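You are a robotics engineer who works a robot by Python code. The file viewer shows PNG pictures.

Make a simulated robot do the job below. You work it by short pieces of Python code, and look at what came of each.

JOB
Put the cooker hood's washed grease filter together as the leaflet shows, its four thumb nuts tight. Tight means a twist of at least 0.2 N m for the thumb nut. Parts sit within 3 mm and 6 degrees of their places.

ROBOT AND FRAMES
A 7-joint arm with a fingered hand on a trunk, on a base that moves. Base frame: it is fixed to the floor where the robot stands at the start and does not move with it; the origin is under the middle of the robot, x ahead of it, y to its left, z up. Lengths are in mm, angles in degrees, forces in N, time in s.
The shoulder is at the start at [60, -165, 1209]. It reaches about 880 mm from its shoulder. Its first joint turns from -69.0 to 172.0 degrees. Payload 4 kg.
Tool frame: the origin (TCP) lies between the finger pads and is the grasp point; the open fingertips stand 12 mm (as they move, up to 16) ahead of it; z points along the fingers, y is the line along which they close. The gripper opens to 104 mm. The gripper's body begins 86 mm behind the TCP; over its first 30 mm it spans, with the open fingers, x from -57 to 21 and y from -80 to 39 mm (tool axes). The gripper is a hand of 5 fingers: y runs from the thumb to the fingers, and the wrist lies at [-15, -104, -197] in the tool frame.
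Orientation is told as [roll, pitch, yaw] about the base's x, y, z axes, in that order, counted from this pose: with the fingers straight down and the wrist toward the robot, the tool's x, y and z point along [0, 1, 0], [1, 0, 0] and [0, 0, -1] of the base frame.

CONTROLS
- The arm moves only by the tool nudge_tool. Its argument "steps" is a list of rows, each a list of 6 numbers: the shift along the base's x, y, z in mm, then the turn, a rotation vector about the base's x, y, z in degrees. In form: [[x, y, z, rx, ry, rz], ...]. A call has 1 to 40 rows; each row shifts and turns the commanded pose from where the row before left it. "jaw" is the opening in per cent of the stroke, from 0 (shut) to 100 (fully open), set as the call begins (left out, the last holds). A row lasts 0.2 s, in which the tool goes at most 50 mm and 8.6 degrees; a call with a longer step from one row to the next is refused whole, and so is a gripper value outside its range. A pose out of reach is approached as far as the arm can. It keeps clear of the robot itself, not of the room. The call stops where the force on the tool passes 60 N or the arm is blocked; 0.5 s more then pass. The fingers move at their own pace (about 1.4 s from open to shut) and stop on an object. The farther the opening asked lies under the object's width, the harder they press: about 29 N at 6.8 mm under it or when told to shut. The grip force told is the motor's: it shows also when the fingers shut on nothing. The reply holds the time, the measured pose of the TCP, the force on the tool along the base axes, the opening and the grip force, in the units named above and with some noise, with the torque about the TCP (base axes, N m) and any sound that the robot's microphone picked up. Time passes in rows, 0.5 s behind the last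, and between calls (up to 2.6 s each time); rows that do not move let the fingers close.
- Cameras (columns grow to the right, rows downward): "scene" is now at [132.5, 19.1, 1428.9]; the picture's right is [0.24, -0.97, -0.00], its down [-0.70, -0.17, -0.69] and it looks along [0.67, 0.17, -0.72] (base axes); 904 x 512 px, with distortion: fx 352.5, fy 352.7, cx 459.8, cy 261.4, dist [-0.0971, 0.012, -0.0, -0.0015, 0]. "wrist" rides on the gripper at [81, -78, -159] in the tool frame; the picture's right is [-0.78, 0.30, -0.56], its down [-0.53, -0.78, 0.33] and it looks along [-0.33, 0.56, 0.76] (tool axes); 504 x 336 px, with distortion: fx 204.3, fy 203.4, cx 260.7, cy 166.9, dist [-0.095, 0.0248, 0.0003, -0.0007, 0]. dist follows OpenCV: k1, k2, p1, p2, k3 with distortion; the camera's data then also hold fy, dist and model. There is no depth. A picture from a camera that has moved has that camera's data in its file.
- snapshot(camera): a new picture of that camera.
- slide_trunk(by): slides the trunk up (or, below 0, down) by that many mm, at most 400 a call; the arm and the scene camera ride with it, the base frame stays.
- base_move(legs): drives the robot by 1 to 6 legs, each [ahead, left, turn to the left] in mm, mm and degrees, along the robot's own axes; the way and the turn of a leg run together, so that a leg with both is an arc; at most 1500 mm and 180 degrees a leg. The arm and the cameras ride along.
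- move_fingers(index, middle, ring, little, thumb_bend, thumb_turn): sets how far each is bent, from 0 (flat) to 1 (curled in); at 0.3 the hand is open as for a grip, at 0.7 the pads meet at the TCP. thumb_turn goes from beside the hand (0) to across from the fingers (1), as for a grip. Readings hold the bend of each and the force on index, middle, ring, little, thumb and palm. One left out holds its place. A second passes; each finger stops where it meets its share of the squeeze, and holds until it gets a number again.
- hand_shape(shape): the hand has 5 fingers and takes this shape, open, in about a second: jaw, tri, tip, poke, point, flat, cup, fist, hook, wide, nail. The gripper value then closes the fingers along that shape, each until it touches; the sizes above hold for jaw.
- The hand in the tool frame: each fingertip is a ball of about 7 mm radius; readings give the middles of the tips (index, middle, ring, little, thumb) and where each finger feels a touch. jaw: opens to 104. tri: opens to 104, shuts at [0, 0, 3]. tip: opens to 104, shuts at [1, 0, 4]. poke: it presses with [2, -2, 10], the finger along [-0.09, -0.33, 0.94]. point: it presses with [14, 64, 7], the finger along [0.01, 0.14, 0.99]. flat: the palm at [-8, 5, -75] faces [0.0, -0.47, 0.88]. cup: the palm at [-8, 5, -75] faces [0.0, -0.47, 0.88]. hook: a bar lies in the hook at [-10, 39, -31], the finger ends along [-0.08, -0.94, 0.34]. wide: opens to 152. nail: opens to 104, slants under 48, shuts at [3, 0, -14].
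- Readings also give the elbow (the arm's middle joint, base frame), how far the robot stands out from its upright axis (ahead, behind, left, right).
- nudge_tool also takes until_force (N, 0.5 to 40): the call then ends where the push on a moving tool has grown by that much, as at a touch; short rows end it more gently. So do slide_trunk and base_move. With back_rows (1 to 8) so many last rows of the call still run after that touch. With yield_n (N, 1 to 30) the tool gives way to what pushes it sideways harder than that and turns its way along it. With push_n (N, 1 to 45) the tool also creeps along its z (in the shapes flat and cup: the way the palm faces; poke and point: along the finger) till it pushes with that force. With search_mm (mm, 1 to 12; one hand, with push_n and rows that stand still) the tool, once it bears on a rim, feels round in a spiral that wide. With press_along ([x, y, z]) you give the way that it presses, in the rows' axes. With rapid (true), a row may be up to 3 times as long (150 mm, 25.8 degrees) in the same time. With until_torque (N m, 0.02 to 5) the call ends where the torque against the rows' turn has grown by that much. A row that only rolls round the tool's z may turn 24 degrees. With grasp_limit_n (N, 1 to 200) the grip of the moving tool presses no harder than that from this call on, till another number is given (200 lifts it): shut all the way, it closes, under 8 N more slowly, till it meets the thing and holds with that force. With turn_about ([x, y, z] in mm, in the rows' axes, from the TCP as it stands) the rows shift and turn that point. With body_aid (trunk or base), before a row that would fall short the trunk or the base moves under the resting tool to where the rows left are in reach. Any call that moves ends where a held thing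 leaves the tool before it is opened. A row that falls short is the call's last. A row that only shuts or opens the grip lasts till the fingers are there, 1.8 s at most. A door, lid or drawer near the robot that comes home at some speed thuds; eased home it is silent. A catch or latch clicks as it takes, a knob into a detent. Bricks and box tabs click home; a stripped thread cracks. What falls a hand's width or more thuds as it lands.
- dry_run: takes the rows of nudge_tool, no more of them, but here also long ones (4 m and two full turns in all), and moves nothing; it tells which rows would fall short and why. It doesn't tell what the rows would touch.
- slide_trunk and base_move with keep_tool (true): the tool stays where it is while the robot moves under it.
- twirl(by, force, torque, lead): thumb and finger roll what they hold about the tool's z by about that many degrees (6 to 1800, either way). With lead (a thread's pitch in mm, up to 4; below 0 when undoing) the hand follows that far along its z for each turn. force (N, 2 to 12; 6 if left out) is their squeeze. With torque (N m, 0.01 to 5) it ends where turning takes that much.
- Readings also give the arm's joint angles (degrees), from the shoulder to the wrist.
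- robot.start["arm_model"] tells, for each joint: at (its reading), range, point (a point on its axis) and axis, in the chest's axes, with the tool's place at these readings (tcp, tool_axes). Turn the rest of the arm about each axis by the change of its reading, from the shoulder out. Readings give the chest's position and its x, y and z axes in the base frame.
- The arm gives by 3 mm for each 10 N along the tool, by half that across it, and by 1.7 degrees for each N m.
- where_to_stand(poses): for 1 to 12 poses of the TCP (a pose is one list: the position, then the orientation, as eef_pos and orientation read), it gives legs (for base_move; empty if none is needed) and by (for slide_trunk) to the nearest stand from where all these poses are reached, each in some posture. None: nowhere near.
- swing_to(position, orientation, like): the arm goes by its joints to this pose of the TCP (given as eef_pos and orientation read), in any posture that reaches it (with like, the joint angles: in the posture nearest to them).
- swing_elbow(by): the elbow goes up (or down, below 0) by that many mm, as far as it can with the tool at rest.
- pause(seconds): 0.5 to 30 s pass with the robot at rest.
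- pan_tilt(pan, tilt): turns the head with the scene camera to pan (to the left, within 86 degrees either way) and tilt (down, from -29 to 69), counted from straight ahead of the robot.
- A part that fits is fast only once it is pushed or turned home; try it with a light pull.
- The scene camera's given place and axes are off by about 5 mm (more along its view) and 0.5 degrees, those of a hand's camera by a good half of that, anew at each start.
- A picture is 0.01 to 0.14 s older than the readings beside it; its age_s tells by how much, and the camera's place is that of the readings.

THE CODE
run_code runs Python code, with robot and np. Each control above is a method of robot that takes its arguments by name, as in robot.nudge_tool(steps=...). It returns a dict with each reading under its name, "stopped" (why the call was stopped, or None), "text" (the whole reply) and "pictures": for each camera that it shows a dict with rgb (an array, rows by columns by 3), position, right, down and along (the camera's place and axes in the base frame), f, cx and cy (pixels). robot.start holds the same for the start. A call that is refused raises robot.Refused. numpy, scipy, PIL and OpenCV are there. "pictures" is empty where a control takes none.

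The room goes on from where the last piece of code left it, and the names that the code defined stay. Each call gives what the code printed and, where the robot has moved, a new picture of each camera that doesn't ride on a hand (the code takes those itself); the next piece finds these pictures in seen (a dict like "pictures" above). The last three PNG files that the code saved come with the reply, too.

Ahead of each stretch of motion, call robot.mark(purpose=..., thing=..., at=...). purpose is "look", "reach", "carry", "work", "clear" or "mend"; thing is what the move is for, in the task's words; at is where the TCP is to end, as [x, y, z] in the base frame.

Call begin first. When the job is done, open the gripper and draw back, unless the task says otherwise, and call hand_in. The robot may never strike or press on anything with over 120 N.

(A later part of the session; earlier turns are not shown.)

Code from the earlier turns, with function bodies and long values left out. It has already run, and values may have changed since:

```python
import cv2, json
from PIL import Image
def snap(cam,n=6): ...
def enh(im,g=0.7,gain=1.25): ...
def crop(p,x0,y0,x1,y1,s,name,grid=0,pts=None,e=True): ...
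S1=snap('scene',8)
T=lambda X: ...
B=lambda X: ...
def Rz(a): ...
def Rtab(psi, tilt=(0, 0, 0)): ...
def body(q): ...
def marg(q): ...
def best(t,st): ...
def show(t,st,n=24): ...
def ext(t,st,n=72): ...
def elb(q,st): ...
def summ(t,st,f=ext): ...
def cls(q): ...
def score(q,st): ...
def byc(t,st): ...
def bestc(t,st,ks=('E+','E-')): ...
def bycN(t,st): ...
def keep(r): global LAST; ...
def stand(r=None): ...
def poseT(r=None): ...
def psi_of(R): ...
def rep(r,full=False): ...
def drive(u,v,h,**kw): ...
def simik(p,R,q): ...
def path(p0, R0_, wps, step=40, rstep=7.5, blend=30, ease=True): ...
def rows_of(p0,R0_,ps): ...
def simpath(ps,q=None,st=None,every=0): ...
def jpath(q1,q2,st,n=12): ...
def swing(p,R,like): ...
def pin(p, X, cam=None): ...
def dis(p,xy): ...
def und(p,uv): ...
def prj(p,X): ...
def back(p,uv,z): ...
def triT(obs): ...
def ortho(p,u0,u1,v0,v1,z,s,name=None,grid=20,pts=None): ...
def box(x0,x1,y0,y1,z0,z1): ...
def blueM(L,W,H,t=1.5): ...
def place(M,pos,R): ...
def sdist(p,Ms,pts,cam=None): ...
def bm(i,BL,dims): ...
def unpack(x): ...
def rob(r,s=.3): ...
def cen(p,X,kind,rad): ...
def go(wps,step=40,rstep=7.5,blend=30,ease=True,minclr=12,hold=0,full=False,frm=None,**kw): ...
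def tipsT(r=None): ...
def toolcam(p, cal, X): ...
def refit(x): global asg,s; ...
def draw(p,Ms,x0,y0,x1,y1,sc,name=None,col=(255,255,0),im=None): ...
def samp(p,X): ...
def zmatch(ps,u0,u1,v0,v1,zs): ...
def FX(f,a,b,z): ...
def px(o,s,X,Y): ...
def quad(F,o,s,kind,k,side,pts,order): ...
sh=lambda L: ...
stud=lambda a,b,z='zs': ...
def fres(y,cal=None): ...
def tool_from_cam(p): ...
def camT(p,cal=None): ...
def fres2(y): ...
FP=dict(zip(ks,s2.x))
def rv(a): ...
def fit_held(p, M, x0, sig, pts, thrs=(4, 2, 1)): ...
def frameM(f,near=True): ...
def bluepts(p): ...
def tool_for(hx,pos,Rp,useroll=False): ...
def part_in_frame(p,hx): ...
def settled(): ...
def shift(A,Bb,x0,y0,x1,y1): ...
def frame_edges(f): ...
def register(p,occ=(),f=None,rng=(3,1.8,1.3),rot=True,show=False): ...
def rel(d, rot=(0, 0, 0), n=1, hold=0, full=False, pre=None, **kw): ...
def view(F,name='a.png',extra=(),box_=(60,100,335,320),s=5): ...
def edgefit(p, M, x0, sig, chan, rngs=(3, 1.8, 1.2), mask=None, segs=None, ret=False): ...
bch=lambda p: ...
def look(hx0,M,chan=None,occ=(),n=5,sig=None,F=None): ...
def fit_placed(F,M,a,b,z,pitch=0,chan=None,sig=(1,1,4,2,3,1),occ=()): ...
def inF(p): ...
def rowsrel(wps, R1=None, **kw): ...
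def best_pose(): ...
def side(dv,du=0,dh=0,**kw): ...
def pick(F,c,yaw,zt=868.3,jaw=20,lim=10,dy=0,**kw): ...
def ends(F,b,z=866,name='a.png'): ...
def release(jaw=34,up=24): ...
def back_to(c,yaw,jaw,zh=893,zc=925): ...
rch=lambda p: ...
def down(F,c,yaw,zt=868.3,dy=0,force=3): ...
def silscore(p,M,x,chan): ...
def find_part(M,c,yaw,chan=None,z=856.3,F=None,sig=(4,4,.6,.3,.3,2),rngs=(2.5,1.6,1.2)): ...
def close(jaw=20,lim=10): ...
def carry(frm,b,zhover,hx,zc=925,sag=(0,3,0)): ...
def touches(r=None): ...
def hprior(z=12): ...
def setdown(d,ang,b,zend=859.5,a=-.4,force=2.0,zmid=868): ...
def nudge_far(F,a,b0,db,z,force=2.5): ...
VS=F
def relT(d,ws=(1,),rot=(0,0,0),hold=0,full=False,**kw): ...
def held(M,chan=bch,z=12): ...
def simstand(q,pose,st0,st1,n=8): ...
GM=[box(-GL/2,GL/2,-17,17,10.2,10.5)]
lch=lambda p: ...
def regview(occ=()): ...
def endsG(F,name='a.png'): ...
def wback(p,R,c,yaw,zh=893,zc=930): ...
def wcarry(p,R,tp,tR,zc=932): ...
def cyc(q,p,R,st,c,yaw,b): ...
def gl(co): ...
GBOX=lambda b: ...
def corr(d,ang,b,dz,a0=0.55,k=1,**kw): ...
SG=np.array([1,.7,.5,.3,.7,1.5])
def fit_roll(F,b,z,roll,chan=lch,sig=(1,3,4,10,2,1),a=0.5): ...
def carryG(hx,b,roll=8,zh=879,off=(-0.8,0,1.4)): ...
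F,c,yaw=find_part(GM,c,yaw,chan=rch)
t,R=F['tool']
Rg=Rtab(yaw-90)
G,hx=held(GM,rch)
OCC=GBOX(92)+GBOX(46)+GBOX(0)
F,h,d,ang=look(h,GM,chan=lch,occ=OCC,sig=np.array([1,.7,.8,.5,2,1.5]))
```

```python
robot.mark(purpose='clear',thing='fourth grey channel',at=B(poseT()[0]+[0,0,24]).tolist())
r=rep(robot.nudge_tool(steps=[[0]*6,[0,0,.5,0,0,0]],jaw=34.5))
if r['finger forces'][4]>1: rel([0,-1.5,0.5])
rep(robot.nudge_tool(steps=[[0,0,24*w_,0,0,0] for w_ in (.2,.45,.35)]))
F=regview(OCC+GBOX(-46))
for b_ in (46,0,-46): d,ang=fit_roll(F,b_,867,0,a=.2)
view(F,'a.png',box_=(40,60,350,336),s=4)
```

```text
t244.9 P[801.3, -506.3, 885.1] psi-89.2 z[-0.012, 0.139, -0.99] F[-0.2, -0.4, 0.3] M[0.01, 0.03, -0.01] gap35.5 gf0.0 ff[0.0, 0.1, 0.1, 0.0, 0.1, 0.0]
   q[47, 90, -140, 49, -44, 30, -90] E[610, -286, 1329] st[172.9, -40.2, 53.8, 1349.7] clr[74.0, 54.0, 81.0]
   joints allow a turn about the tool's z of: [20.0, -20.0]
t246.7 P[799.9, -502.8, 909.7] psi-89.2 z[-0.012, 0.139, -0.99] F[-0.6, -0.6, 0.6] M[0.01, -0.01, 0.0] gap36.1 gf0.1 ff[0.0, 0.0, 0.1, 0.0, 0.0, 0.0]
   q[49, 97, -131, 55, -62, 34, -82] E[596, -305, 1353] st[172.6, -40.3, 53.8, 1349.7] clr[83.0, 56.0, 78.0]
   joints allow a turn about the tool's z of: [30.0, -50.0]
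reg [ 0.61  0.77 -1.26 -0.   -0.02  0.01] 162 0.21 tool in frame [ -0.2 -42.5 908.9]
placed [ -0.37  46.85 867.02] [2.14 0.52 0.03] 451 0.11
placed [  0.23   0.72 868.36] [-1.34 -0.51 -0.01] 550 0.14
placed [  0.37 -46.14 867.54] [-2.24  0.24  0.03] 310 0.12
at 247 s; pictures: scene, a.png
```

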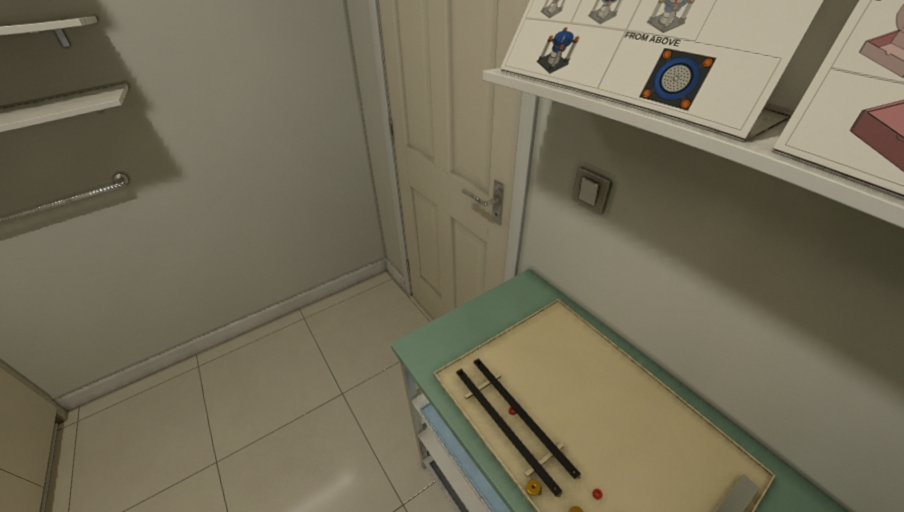

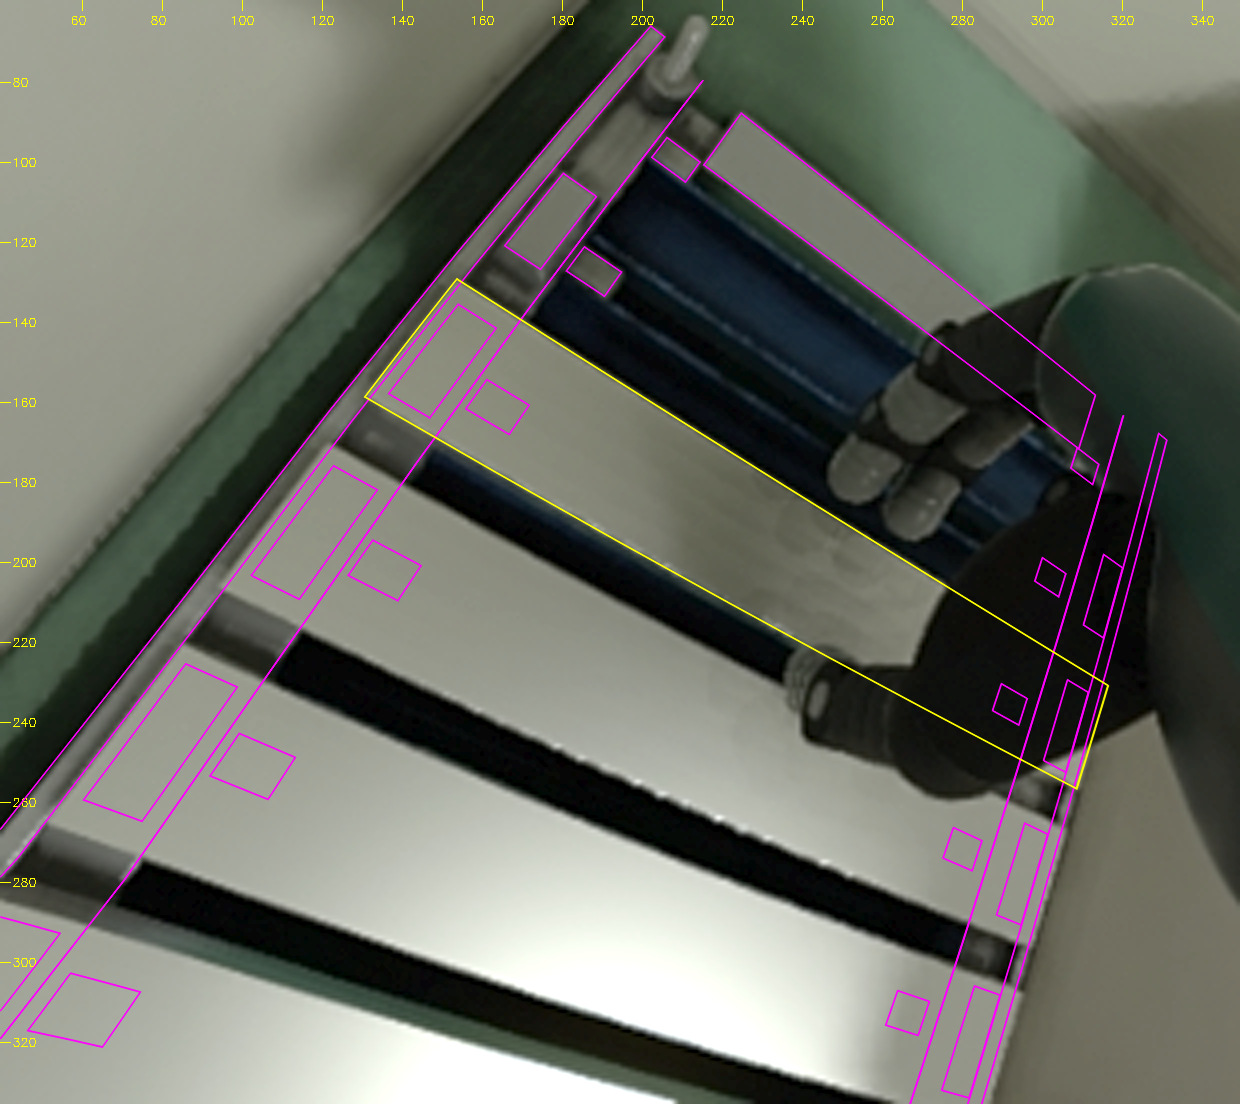

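```python
p,R=best_pose();c,yaw=np.array([716,-99.]),-2
Rg=Rtab(yaw-90)
w=[(np.r_[p[:2]+[-2,15],924],R),([785,-290,930],Rtab(-90)),([c[0]+8,c[1]-35,915],Rg),([c[0],c[1],893],Rg)]
ps=path(p,R,w+[([c[0],c[1],868.5],Rg)],40,7.5,18);q1,c1,ok1=simpath(ps,every=3);print(q1.round(),c1,ok1)
p1=np.r_[c,868.5];tp,tR=tool_for(np.array([0,0,12.3,0,0,0]),FX(FP,0.2,-92,871),Rz(FP['yaw'])@rv([8,0,0]))
w2=[(p1+[0,0,16],Rg),(p1+[8,-15,54],Rg),([790,-270,932],Rtab(-89.5)),([tp[0],-470,932],tR),(tp+[0,0,24],tR),(tp,tR)]
for dv in (0,-50):
    st=np.array(stand())+[0,dv,0,0]
    print(simpath(path(p1+[0,dv,0],Rg,w2,36,7.5,14),q1,tuple(st),every=4))
```

```text
0 [798.0, -489.0, 920.0] [48, 99, -124, 60, -71, 37, -75] [591.0, -320.0, 1368.0] [85.0, 58.0, 79.0] True
   3 [791.0, -376.0, 927.0] [43, 103, -103, 82, -102, 54, -44] [587.0, -322.0, 1387.0] [84.0, 66.0, 76.0] True
   6 [774.0, -263.0, 927.0] [46, 97, -94, 94, -111, 73, -27] [604.0, -305.0, 1364.0] [96.0, 82.0, 69.0] True
   9 [733.0, -156.0, 917.0] [48, 88, -91, 101, -112, 85, -12] [628.0, -271.0, 1328.0] [114.0, 122.0, 73.0] True
   12 [716.0, -99.0, 868.0] [47, 76, -92, 96, -112, 85, -6] [646.0, -224.0, 1281.0] [118.0, 138.0, 102.0] True
[  47.   76.  -92.   96. -112.   85.   -6.] [83. 58. 68. 23.] True
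   0 [717.0, -100.0, 884.0] [48, 78, -91, 98, -112, 87, -6] [644.0, -231.0, 1290.0] [121.0, 138.0, 95.0] True
   4 [760.0, -200.0, 928.0] [48, 92, -92, 98, -112, 81, -21] [617.0, -289.0, 1346.0] [107.0, 96.0, 68.0] True
   8 [793.0, -330.0, 932.0] [44, 101, -98, 86, -107, 62, -38] [592.0, -318.0, 1381.0] [88.0, 64.0, 73.0] True
   12 [801.0, -466.0, 931.0] [44, 102, -115, 66, -80, 40, -68] [585.0, -325.0, 1383.0] [93.0, 57.0, 77.0] True
   16 [801.0, -552.0, 883.0] [23, 80, -143, 34, 5, 32, -119] [616.0, -276.0, 1277.0] [56.0, 56.0, 120.0] True
(array([  22.98493762,   79.76869076, -142.91220129,   33.86448056,    5.36967733,   32.42680269, -118.57527399]), array([56., 56., 68.,  3.]), True)
   0 [716.0, -134.0, 873.0] [48, 75, -91, 96, -112, 87, -5] [648.0, -267.0, 1278.0] [91.0, 138.0, 104.0] True
   4 [747.0, -167.0, 926.0] [52, 83, -89, 99, -111, 90, -13] [638.0, -302.0, 1314.0] [106.0, 109.0, 77.0] True
   8 [791.0, -295.0, 932.0] [48, 95, -93, 91, -111, 74, -30] [609.0, -349.0, 1357.0] [89.0, 66.0, 68.0] True
   12 [799.0, -431.0, 932.0] [44, 103, -104, 79, -98, 51, -49] [584.0, -375.0, 1389.0] [92.0, 59.0, 75.0] True
   16 [801.0, -552.0, 895.0] [46, 93, -134, 53, -53, 31, -85] [608.0, -350.0, 1340.0] [75.0, 56.0, 78.0] True
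(array([  44.46103181,   89.52203293, -137.06589864,   50.38010141,  -45.81298242,   29.18514306,  -87.67778158]), array([70., 56., 68., 10.]), True)
at 247 s; pictures: none, as the robot has not moved
```

```python
robot.mark(purpose='reach',thing='fifth grey channel',at=B([716,-99,868.5]).tolist())
go(w,step=40,blend=18,frm=(p,R),jaw=38)
F,c,yaw=find_part(GM,c,yaw,chan=rch)
draw(F,F['Mh'],80,60,350,336,4,'a.png')
ortho(F,600,840,-170,-60,860,5,'b.png',grid=10)
```

```text
t250.3 P[715.5, -100.3, 891.0] psi-92.1 z[-0.009, 0.002, -1.0] F[0.2, -0.8, -0.2] M[-0.01, -0.01, 0.04] gap39.2 gf0.1 ff[0.0, 0.1, 0.0, 0.1, 0.0, 0.0]
   q[48, 80, -90, 99, -112, 88, -7] E[638, -231, 1298] st[172.2, -37.8, 53.8, 1353.1] clr[126.0, 137.0, 88.0]
   joints allow a turn about the tool's z of: [200.0, -70.0]
found [716.8 -97.9 856.8] -2.37 233 0.19 [(15.4, np.float64(-97.9)), (15.4, np.float64(-97.9)), (15.4, np.float64(-97.9)), (15.4, np.float64(-97.9)), (15.4, np.float64(-97.9))] tool [716.6 -99.9 891.6]
at 250 s; pictures: scene, a.png, b.png
```

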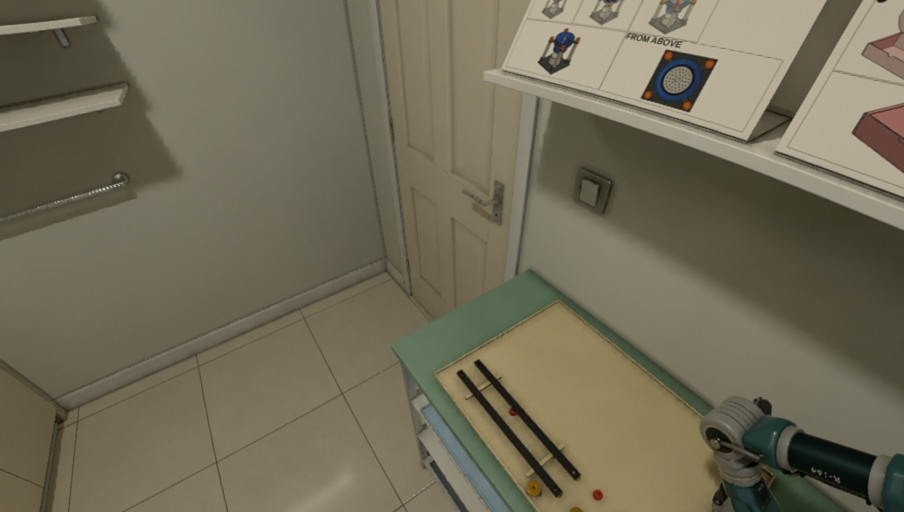

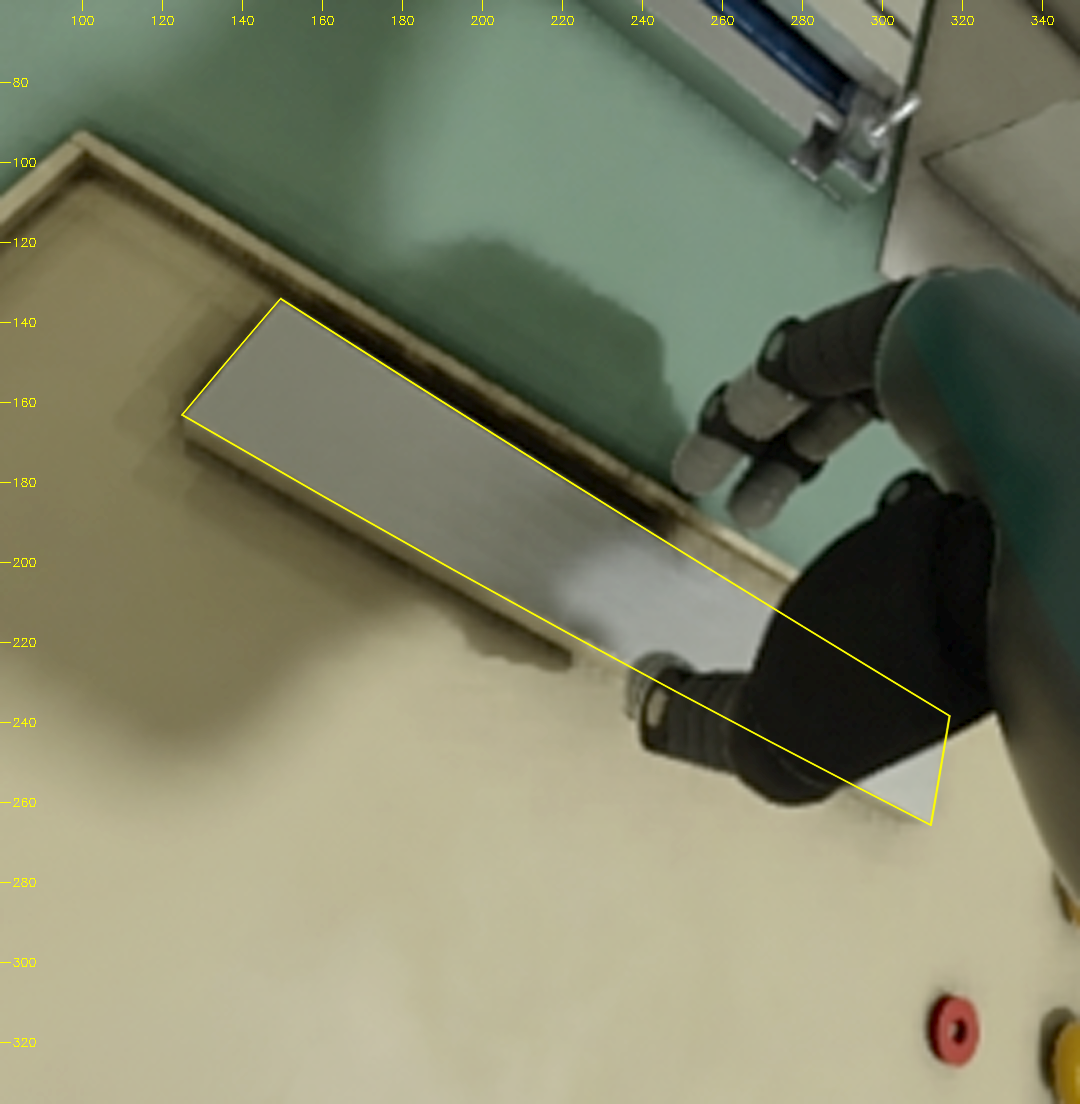

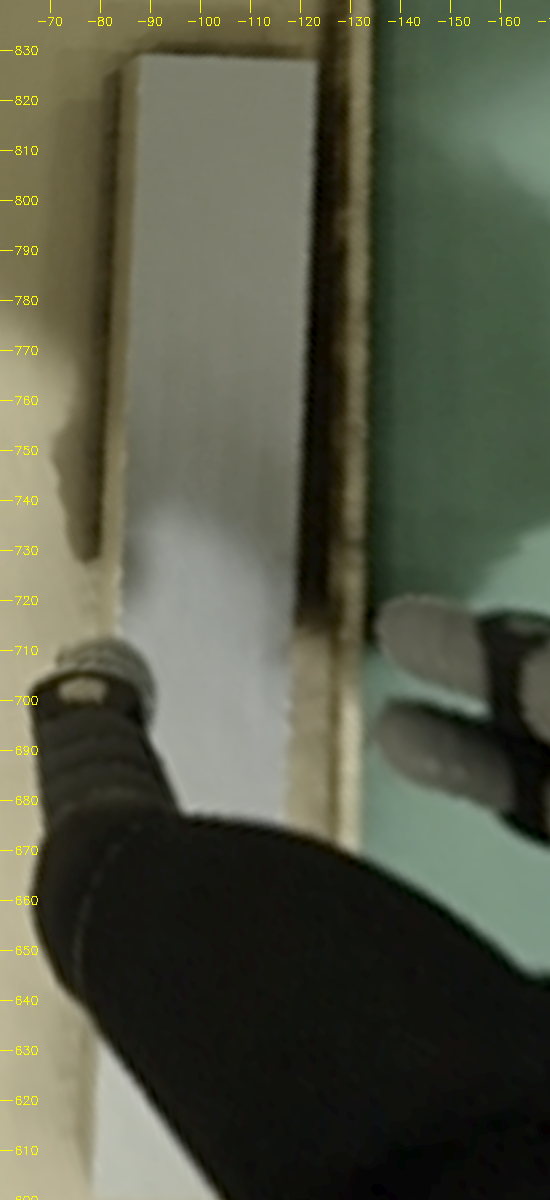

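```python
t,R=F['tool'];Rg=Rtab(yaw-90)
ps=[(np.array([c[0],c[1]+.5,884]),Rg),(np.array([c[0],c[1]+1,877]),Rg),(np.array([c[0],c[1]+1.5,873]),Rg),(np.array([c[0],c[1]+5,871.5]),Rg),(np.array([c[0],c[1]+5.5,c[2]+12.2]),Rg)]
rep(robot.nudge_tool(steps=rows_of(t,R,ps),until_force=3),True)
close(20,12)
G,hx=held(GM,rch)
```

```text
t251.8 P[715.3, -92.2, 870.0] psi-92.0 z[0.004, 0.003, -1.0] F[-0.1, -0.8, 0.2] M[-0.01, 0.01, 0.03] gap39.8 gf0.0 ff[0.0, 0.1, 0.0, 0.0, 0.0, 0.0]
   q[47, 76, -90, 96, -113, 86, -6] E[639, -217, 1284] st[172.2, -37.6, 53.8, 1353.1] clr[123.0, 139.0, 100.0]
   joints allow a turn about the tool's z of: [190.0, -70.0]
   tips[[8.7, 27.2, 3.9], [-9.0, 25.9, 4.4], [-25.3, -7.2, -56.7], [-36.4, -7.8, -61.6], [0.3, -27.8, 2.9]] bend[0.54, 0.55, 0.95, 0.96, 0.55, 1.0]
t252.9 P[715.3, -92.1, 869.9] psi-91.9 z[0.004, 0.003, -1.0] F[0.2, -0.5, 0.7] M[-0.03, 0.02, 0.0] gap30.8 gf12.2 ff[5.2, 5.4, 0.0, 0.0, 10.5, 0.1]
   q[47, 76, -90, 96, -113, 86, -6] E[639, -217, 1284] st[172.2, -37.6, 53.8, 1353.1] clr[123.0, 138.0, 99.0]
   mean force: [0.24, -0.34, 0.12] / touch: [[8.2, 18.3, 3.9], [-9.0, 18.4, 3.9], -, -, [-0.1, -16.7, 2.8]] / joints allow a turn about the tool's z of: [190.0, -70.0]
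in hand [-0.37  0.08 12.17 -0.32  0.38  0.91] 196 0.24 [ 0.   0.8 12.   0.   0.  -0.6]
at 253 s; pictures: scene
```

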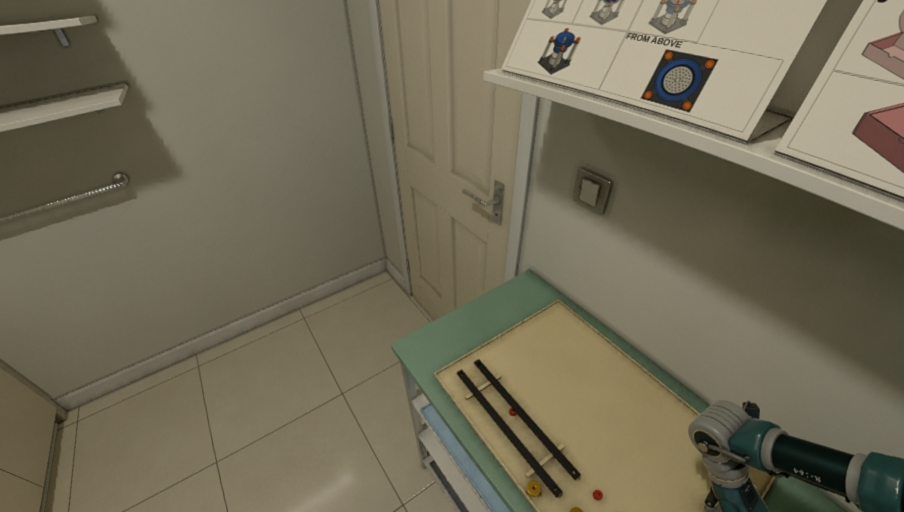

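```python
p,R=best_pose();tp,tR=tool_for(hx*[1,1,1,1,1,0],FX(FP,0.2,-92,879),Rz(FP['yaw'])@rv([8,0,0]));tp=tp+[0,2,1.5]
w=[(p+[0,2,18],R),(p+[14,-8,50],R),([795,-205,932],Rtab(-89.5)),([tp[0],-440,932],tR),([tp[0],tp[1]+25,925],tR),(tp+[0,0,14],tR),(tp,tR)]
ps=path(p,R,w,36,7.5,14);print([a_.round().tolist() for a_,_ in ps]);print(simpath(ps))
robot.mark(purpose='carry',thing='fifth grey channel',at=B(FX(FP,0,-92,883)).tolist())
go(w,step=36,blend=14,frm=(p,R))
OCC=GBOX(92)+GBOX(46)+GBOX(0)+GBOX(-46)
F,h,d,ang=look(hx,GM,chan=lch,occ=OCC,sig=SG)
view(F,'a.png',box_=(40,60,350,336),s=4)
for b_ in (0,-46): fit_roll(F,b_,866.7,0,a=.2,sig=(1,2,.7,.5,.3,1))
```

```text
[[717.0, -92.0, 884.0], [728.0, -100.0, 914.0], [745.0, -126.0, 922.0], [764.0, -155.0, 926.0], [782.0, -184.0, 929.0], [795.0, -214.0, 932.0], [796.0, -249.0, 932.0], [797.0, -283.0, 932.0], [798.0, -318.0, 932.0], [799.0, -352.0, 932.0], [800.0, -386.0, 932.0], [801.0, -421.0, 932.0], [802.0, -455.0, 931.0], [802.0, -490.0, 928.0], [802.0, -523.0, 923.0], [802.0, -548.0, 904.0], [802.0, -550.0, 893.0]]
(array([  22.48900039,   81.04472296, -139.6316457 ,   34.27291176,    1.09532981,   32.98154372, -117.26188764]), array([63., 55., 66.,  7.]), True)
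t257.2 P[803.5, -553.0, 892.3] psi-89.5 z[-0.006, 0.136, -0.991] F[-0.3, 0.4, -1.0] M[-0.02, -0.01, 0.03] gap30.7 gf12.0 ff[5.1, 5.8, 0.1, 0.0, 10.8, 0.0]
   q[27, 81, -146, 34, 4, 34, -118] E[612, -272, 1286] st[172.8, -40.2, 53.8, 1350.3] clr[67.0, 51.0, 111.0]
   touch: [[7.4, 16.3, 4.1], [-9.1, 16.6, 2.8], -, -, [-1.4, -16.8, 3.1]] / joints allow a turn about the tool's z of: [10.0, -10.0]
held [-1.27 -0.15 12.98 -0.22  0.81 -0.42] 203 0.19 reg [ 0.08  0.24 -0.66  0.   -0.01 -0.06] 77 0.18 
  part a,b,z [  3.08 -91.66 878.44] ang [ 7.7  -0.57  0.04]
placed [  0.41   0.98 867.42] [0.1  0.04 0.02] 395 0.11
placed [  0.29 -45.61 868.06] [-0.09 -0.13  0.09] 564 0.11
at 257 s; pictures: scene, a.png
```

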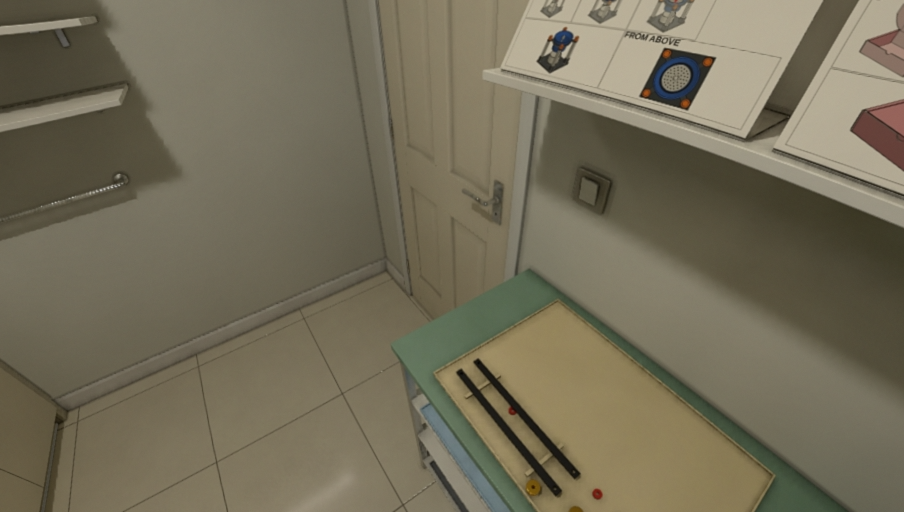

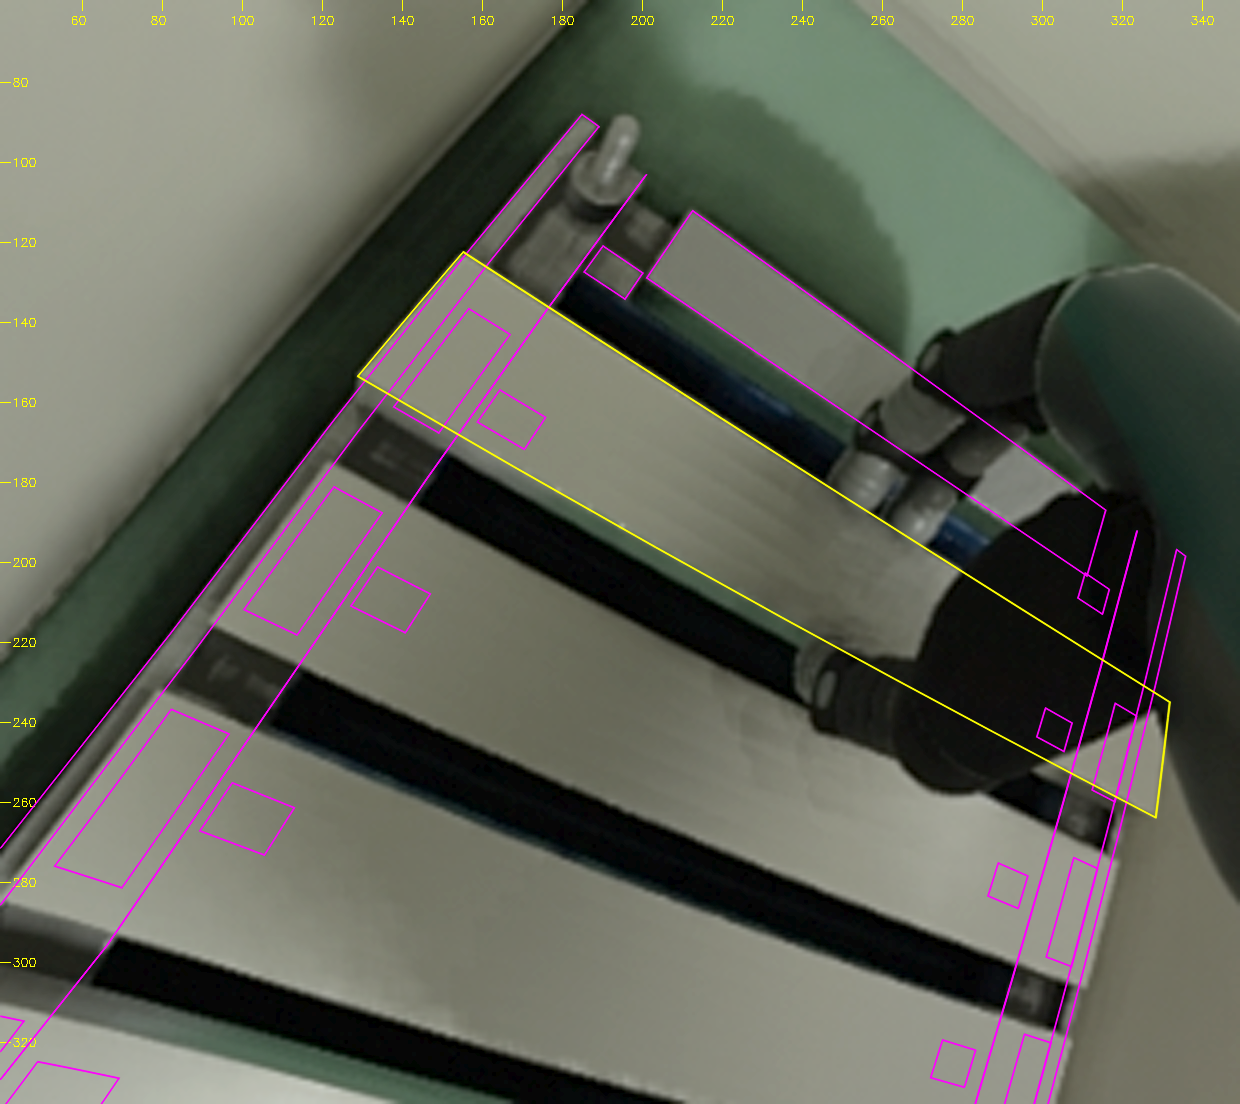

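```python
VG5=F
corr(d,ang,-91.5,-2,a0=0.25,k=.5)
F,h,d,ang=look(h,GM,chan=lch,occ=OCC,sig=SG)
for b_ in (0,-46): fit_roll(F,b_,866.7,0,a=.2,sig=(1,2,.7,.5,.3,1))
```

```text
t257.9 P[802.2, -552.2, 888.8] psi-89.5 z[-0.006, 0.137, -0.99] F[-0.7, -0.2, -0.9] M[-0.01, 0.01, 0.05] gap30.1 gf12.0 ff[5.1, 5.9, 0.0, 0.0, 10.9, 0.0]
   q[27, 81, -146, 35, 3, 32, -118] E[610, -274, 1288] st[172.8, -40.3, 53.7, 1350.3] clr[65.0, 54.0, 110.0]
   touch: [[7.5, 16.4, 4.4], [-9.0, 16.0, 3.7], -, -, [-0.5, -17.4, 3.0]] / joints allow a turn about the tool's z of: [10.0, -10.0]
held [-1.33 -0.01 13.34 -0.14  0.91 -0.45] 207 0.17 reg [-0.81  1.15 -0.94  0.   -0.01 -0.06] 79 0.2 
  part a,b,z [ -0.34 -91.51 875.29] ang [ 7.81 -0.73  0.04]
placed [  0.43   0.73 867.14] [ 0.1  -0.01  0.01] 396 0.11
placed [  0.28 -45.85 867.73] [-0.09 -0.17  0.09] 540 0.11
at 258 s; pictures: scene
```

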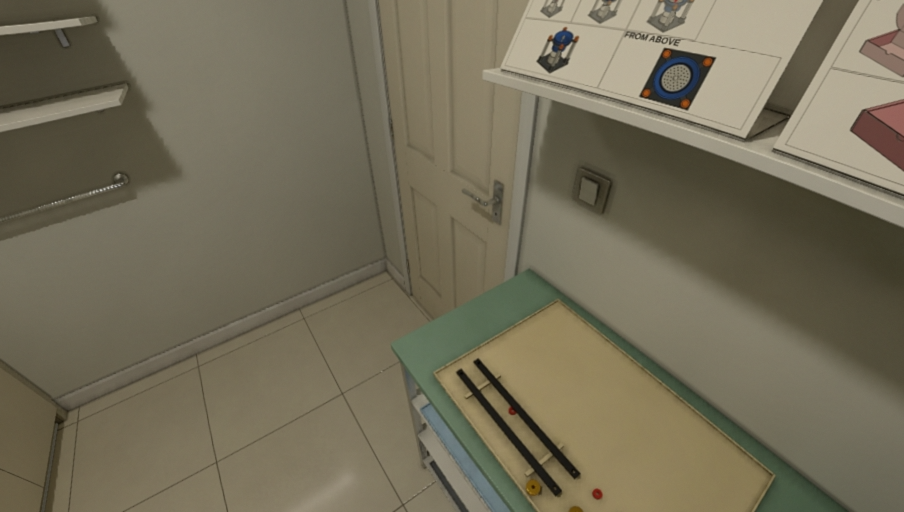

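```python
rel([0.6,-0.1,-3.8],rot=[0,0.2,0],n=3,pre=-0.3,until_force=3,hold=0)
F,h,d,ang=look(h,GM,chan=lch,occ=OCC,sig=np.array([1,.7,.8,.5,2,1.5]))
endsG(F)
for b_ in (0,-46): fit_roll(F,b_,866.7,0,a=.2,sig=(1,2,.7,.5,.3,1))
```

```text
t259.2 P[801.8, -552.2, 885.3] psi-89.5 z[-0.012, 0.134, -0.991] F[0.2, -0.4, -1.3] M[-0.02, 0.04, 0.01] gap29.9 gf11.9 ff[5.5, 5.8, 0.0, 0.1, 10.8, 0.0]
   q[16, 81, -130, 33, -5, 33, -114] E[609, -278, 1283] st[172.1, -39.6, 53.7, 1352.4] clr[61.0, 54.0, 116.0]
   touch: [[8.5, 16.5, 4.2], [-8.3, 17.3, 3.5], -, -, [-0.9, -16.8, 2.5]] / joints allow a turn about the tool's z of: [10.0, -10.0]
held [-1.3   0.1  13.56 -0.1   0.91 -0.45] 208 0.17 reg [ 1.11  0.18 -0.31  0.01 -0.   -0.01] 83 0.12 
  part a,b,z [ -0.09 -90.77 872.37] ang [ 7.56 -0.17  0.07]
placed [  0.35   1.11 867.67] [ 0.07  0.11 -0.01] 391 0.1
placed [  0.18 -45.46 868.21] [-0.12 -0.1   0.05] 540 0.12
at 259 s; pictures: scene, a.png
```

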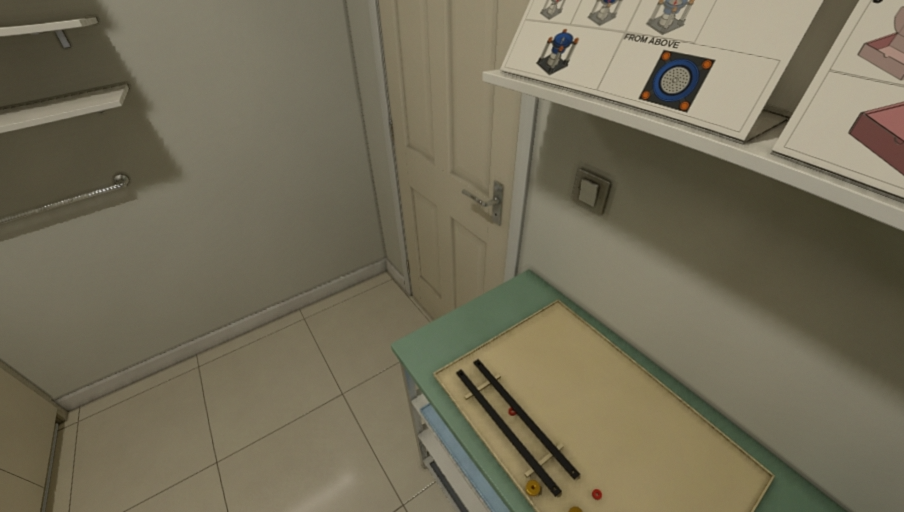

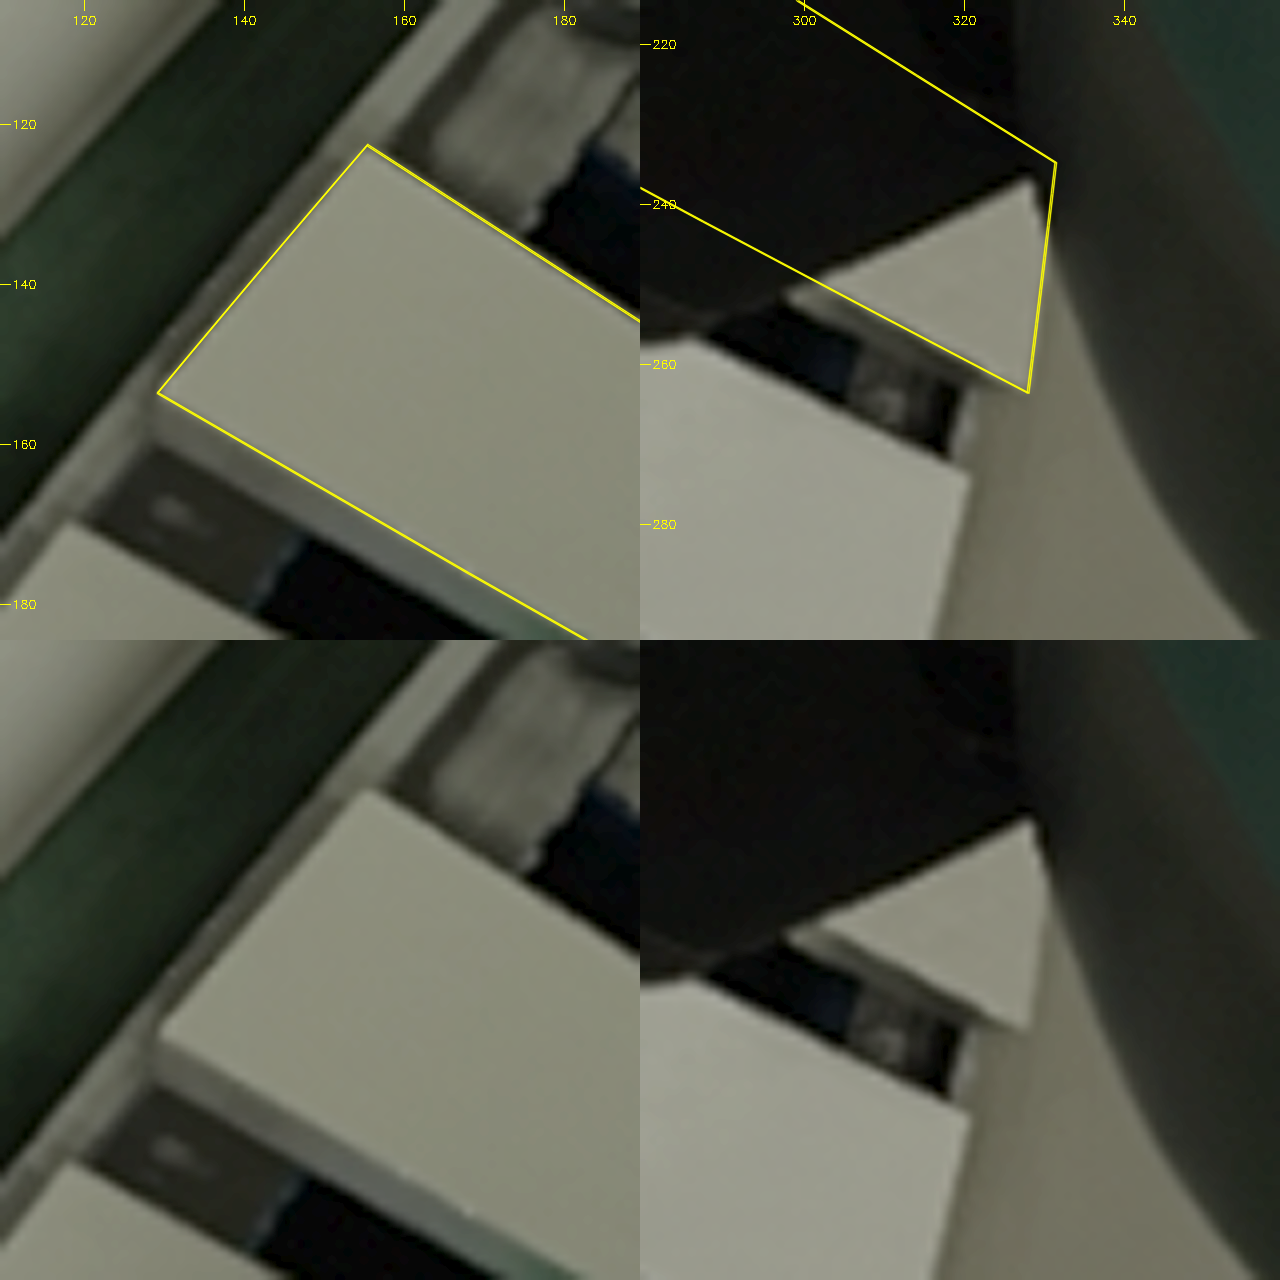

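```python
robot.mark(purpose='clear',thing='fifth grey channel',at=B(poseT()[0]+[0,0,40]).tolist())
r=rep(robot.nudge_tool(steps=[[0]*6,[0,0,.5,0,0,0]],jaw=34.5))
if r['finger forces'][4]>1: rel([0,-1.5,0.5])
relT([0,8,40],ws=(.15,.3,.35,.2))
F=regview(OCC+GBOX(-92));VG6=F
for b_ in (46,0,-46,-92): d,ang=fit_roll(F,b_,867,0,a=.2)
view(F,'a.png',box_=(40,60,350,336),s=4)
```

```text
t260.8 P[802.3, -550.9, 887.1] psi-89.4 z[-0.012, 0.134, -0.991] F[-0.1, 0.2, 1.5] M[-0.01, 0.0, -0.02] gap36.1 gf0.0 ff[0.1, 0.1, 0.0, 0.1, 0.2, 0.1]
   q[16, 82, -130, 34, -5, 33, -114] E[607, -277, 1286] st[171.9, -39.5, 53.8, 1352.4] clr[61.0, 54.0, 115.0]
   joints allow a turn about the tool's z of: [10.0, -10.0]
t262.2 P[802.6, -544.7, 928.5] psi-89.5 z[-0.015, 0.136, -0.991] F[0.7, 0.1, -0.6] M[-0.03, 0.02, -0.01] gap36.9 gf0.0 ff[0.1, 0.0, 0.1, 0.0, 0.0, 0.0]
   q[30, 92, -126, 46, -32, 33, -102] E[603, -293, 1346] st[172.0, -39.6, 53.8, 1352.4] clr[93.0, 53.0, 75.0]
   joints allow a turn about the tool's z of: [20.0, -20.0]
reg [ 0.15  0.23 -0.55  0.   -0.01  0.  ] 94 0.17 tool in frame [  1.8 -84.  926.4]
placed [ -0.51  46.66 866.81] [-0.39  0.35  0.03] 157 0.12
placed [  0.4    1.17 867.75] [2.35 0.14 0.  ] 611 0.13
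placed [  0.25 -45.36 868.58] [-1.2  -0.53  0.12] 534 0.09
placed [  0.08 -91.74 867.02] [-2.61  0.67 -0.17] 338 0.11
at 262 s; pictures: scene, a.png
```

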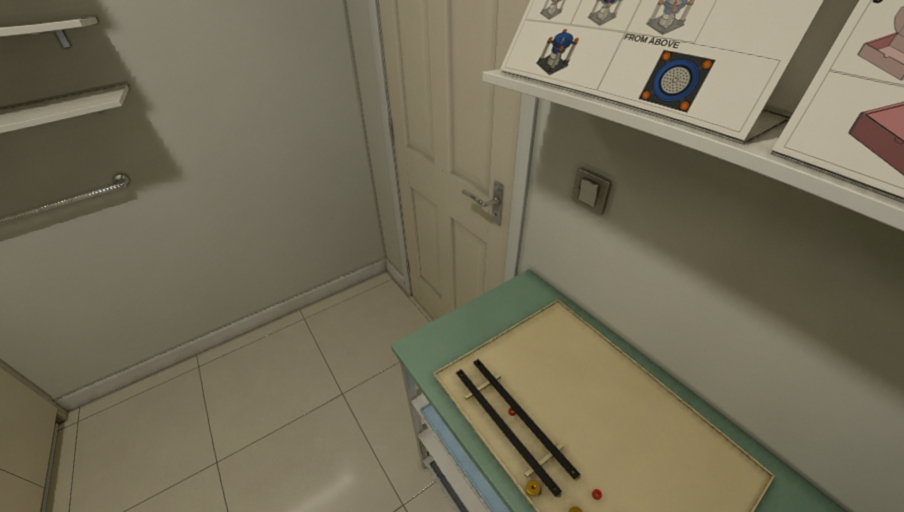

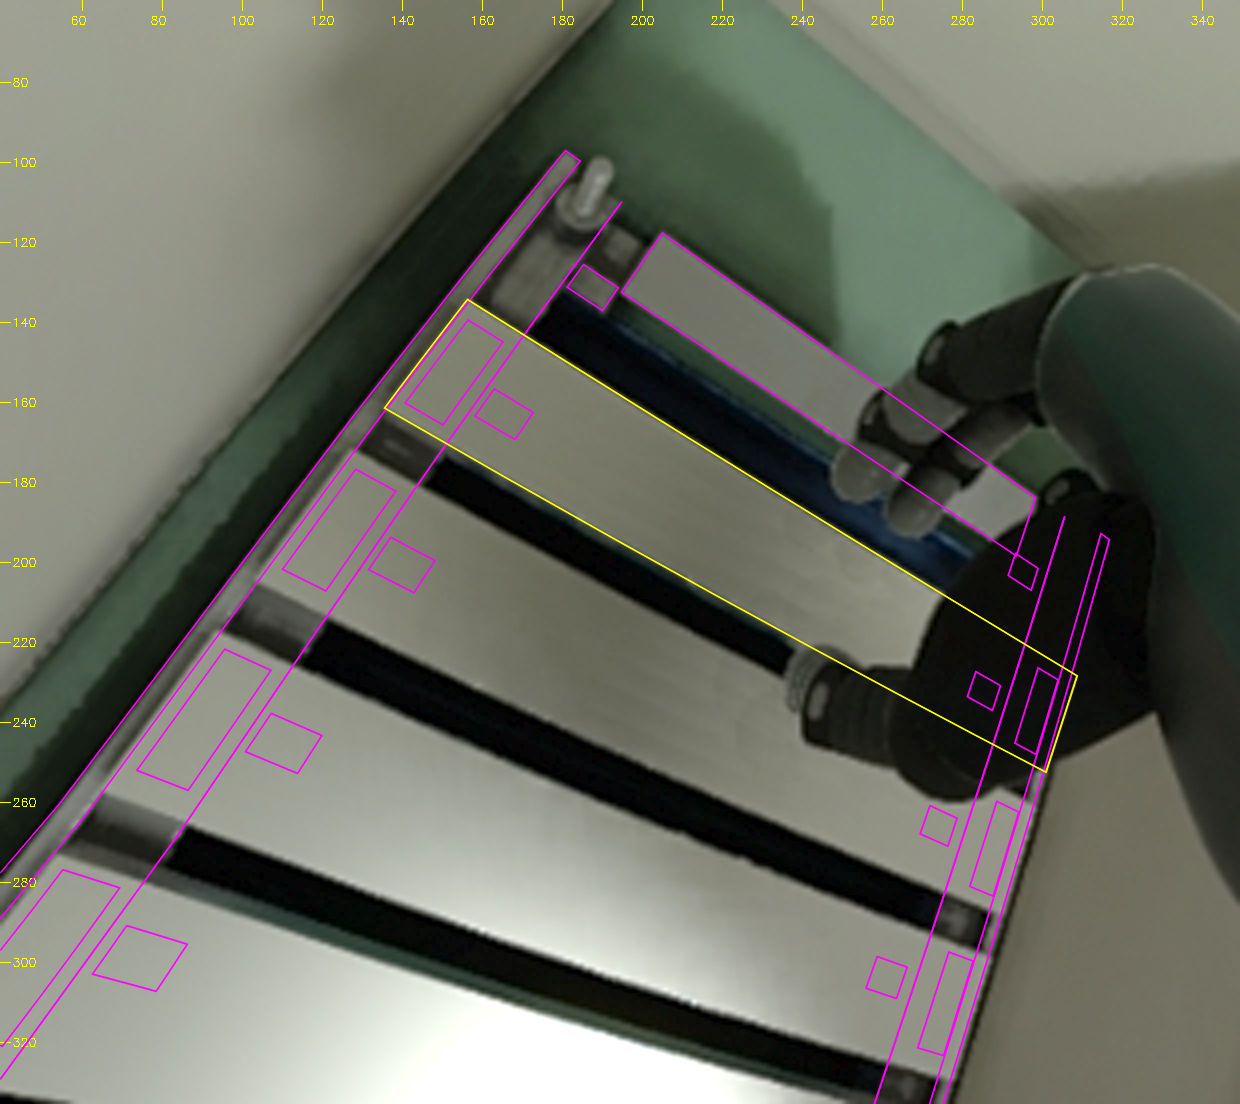

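```python
for k,v_ in globals().items():
    if isinstance(v_,dict) and 'rgb' in v_: print(k,v_['rgb'].shape,T(np.array(v_['position'])).round(),T(np.array(v_['along'])).round(2))
import os;print([f for f in os.listdir('.') if f.endswith('png')])
```

```text
Traceback (most recent call last):
  File "code145", line 2, in <module>
    for k,v_ in globals().items():
                ~~~~~~~~~~~~~~~^^
RuntimeError: dictionary changed size during iteration
at 262 s; pictures: none, as the robot has not moved
```

```python
for k,v_ in list(globals().items()):
    if isinstance(v_,dict) and 'rgb' in v_: print(k,v_['rgb'].shape,T(np.array(v_['position'])).round(),T(np.array(v_['along'])).round(2))
import os;print([f for f in os.listdir('.') if f.endswith('png')])
```

```text
S0 (512, 904, 3) [ 134.    5. 1429.] [ 0.69  0.09 -0.72]
W0 (336, 504, 3) [ 209.  235. 1422.] [ 0.52 -0.39 -0.76]
S1 (512, 904, 3) [ 139.  -15. 1439.] [ 0.77 -0.08 -0.64]
S2 (512, 904, 3) [ 250.  -98. 1618.] [ 0.45  0.62 -0.64]
W2 (336, 504, 3) [  69.   88. 1423.] [ 0.6   0.25 -0.76]
S (512, 904, 3) [ 254.  259. 1523.] [ 0.45  0.63 -0.64]
W3 (336, 504, 3) [ 826.   45. 1100.] [-0.35 -0.55 -0.76]
S3 (512, 904, 3) [ 256.  -99. 1620.] [ 0.45  0.62 -0.64]
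W4 (336, 504, 3) [ 826.   43. 1042.] [-0.34 -0.56 -0.76]
W5 (336, 504, 3) [ 827.   41. 1026.] [-0.34 -0.55 -0.76]
S4 (512, 904, 3) [ 256.  -99. 1620.] [ 0.45  0.62 -0.64]
X (336, 504, 3) [ 832.   31. 1075.] [-0.34 -0.55 -0.76]
W6 (336, 504, 3) [ 832.   31. 1075.] [-0.34 -0.55 -0.76]
F1 (336, 504, 3) [ 881. -221. 1093.] [-0.34 -0.55 -0.76]
F2 (336, 504, 3) [ 883. -364. 1077.] [-0.34 -0.55 -0.76]
F3 (336, 504, 3) [ 881. -470. 1072.] [-0.34 -0.55 -0.76]
F (336, 504, 3) [ 885. -486. 1095.] [-0.34 -0.45 -0.82]
F4 (336, 504, 3) [ 886. -494. 1047.] [-0.35 -0.56 -0.75]
F4b (336, 504, 3) [ 886. -494. 1047.] [-0.35 -0.56 -0.75]
F4c (336, 504, 3) [ 886. -494. 1047.] [-0.35 -0.56 -0.75]
F5 (336, 504, 3) [ 886. -496. 1040.] [-0.35 -0.56 -0.75]
F6 (336, 504, 3) [ 883. -495. 1038.] [-0.34 -0.55 -0.76]
F7 (336, 504, 3) [ 882. -496. 1060.] [-0.34 -0.55 -0.76]
F8 (336, 504, 3) [ 939. -498. 1039.] [-0.34 -0.55 -0.76]
G (336, 504, 3) [ 799.  -18. 1029.] [-0.35 -0.54 -0.76]
VS (336, 504, 3) [ 540.  144. 1053.] [ 0.55 -0.34 -0.76]
VG1 (336, 504, 3) [ 830.  461. 1056.] [-0.34 -0.56 -0.76]
VFL (336, 504, 3) [ 878. -261. 1050.] [-0.33 -0.55 -0.76]
S5 (512, 904, 3) [ 254.  258. 1522.] [ 0.45  0.62 -0.64]
VB (336, 504, 3) [ 881. -229. 1078.] [-0.34 -0.56 -0.76]
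GH (336, 504, 3) [ 846.  510. 1030.] [-0.34 -0.55 -0.76]
W (336, 504, 3) [ 884. -279. 1084.] [-0.33 -0.55 -0.77]
VG5 (336, 504, 3) [ 887. -496. 1061.] [-0.33 -0.45 -0.83]
VG6 (336, 504, 3) [ 885. -486. 1095.] [-0.34 -0.45 -0.82]
['a.png', 'c.png', 's.png', 'w.png', 'b.png']
at 262 s; pictures: none, as the robot has not moved
```

```python
Image.fromarray(cv2.resize(S1['rgb'],None,fx=1.7,fy=1.7,interpolation=cv2.INTER_CUBIC)).save('a.png')
Image.fromarray(cv2.resize(enh(VS['rgb']),None,fx=3,fy=3,interpolation=cv2.INTER_CUBIC)).save('b.png')
S6=snap('scene',6);crop(S6,430,330,660,512,6,'c.png',grid=20)
```

```text
at 262 s; pictures: a.png, b.png, c.png
```

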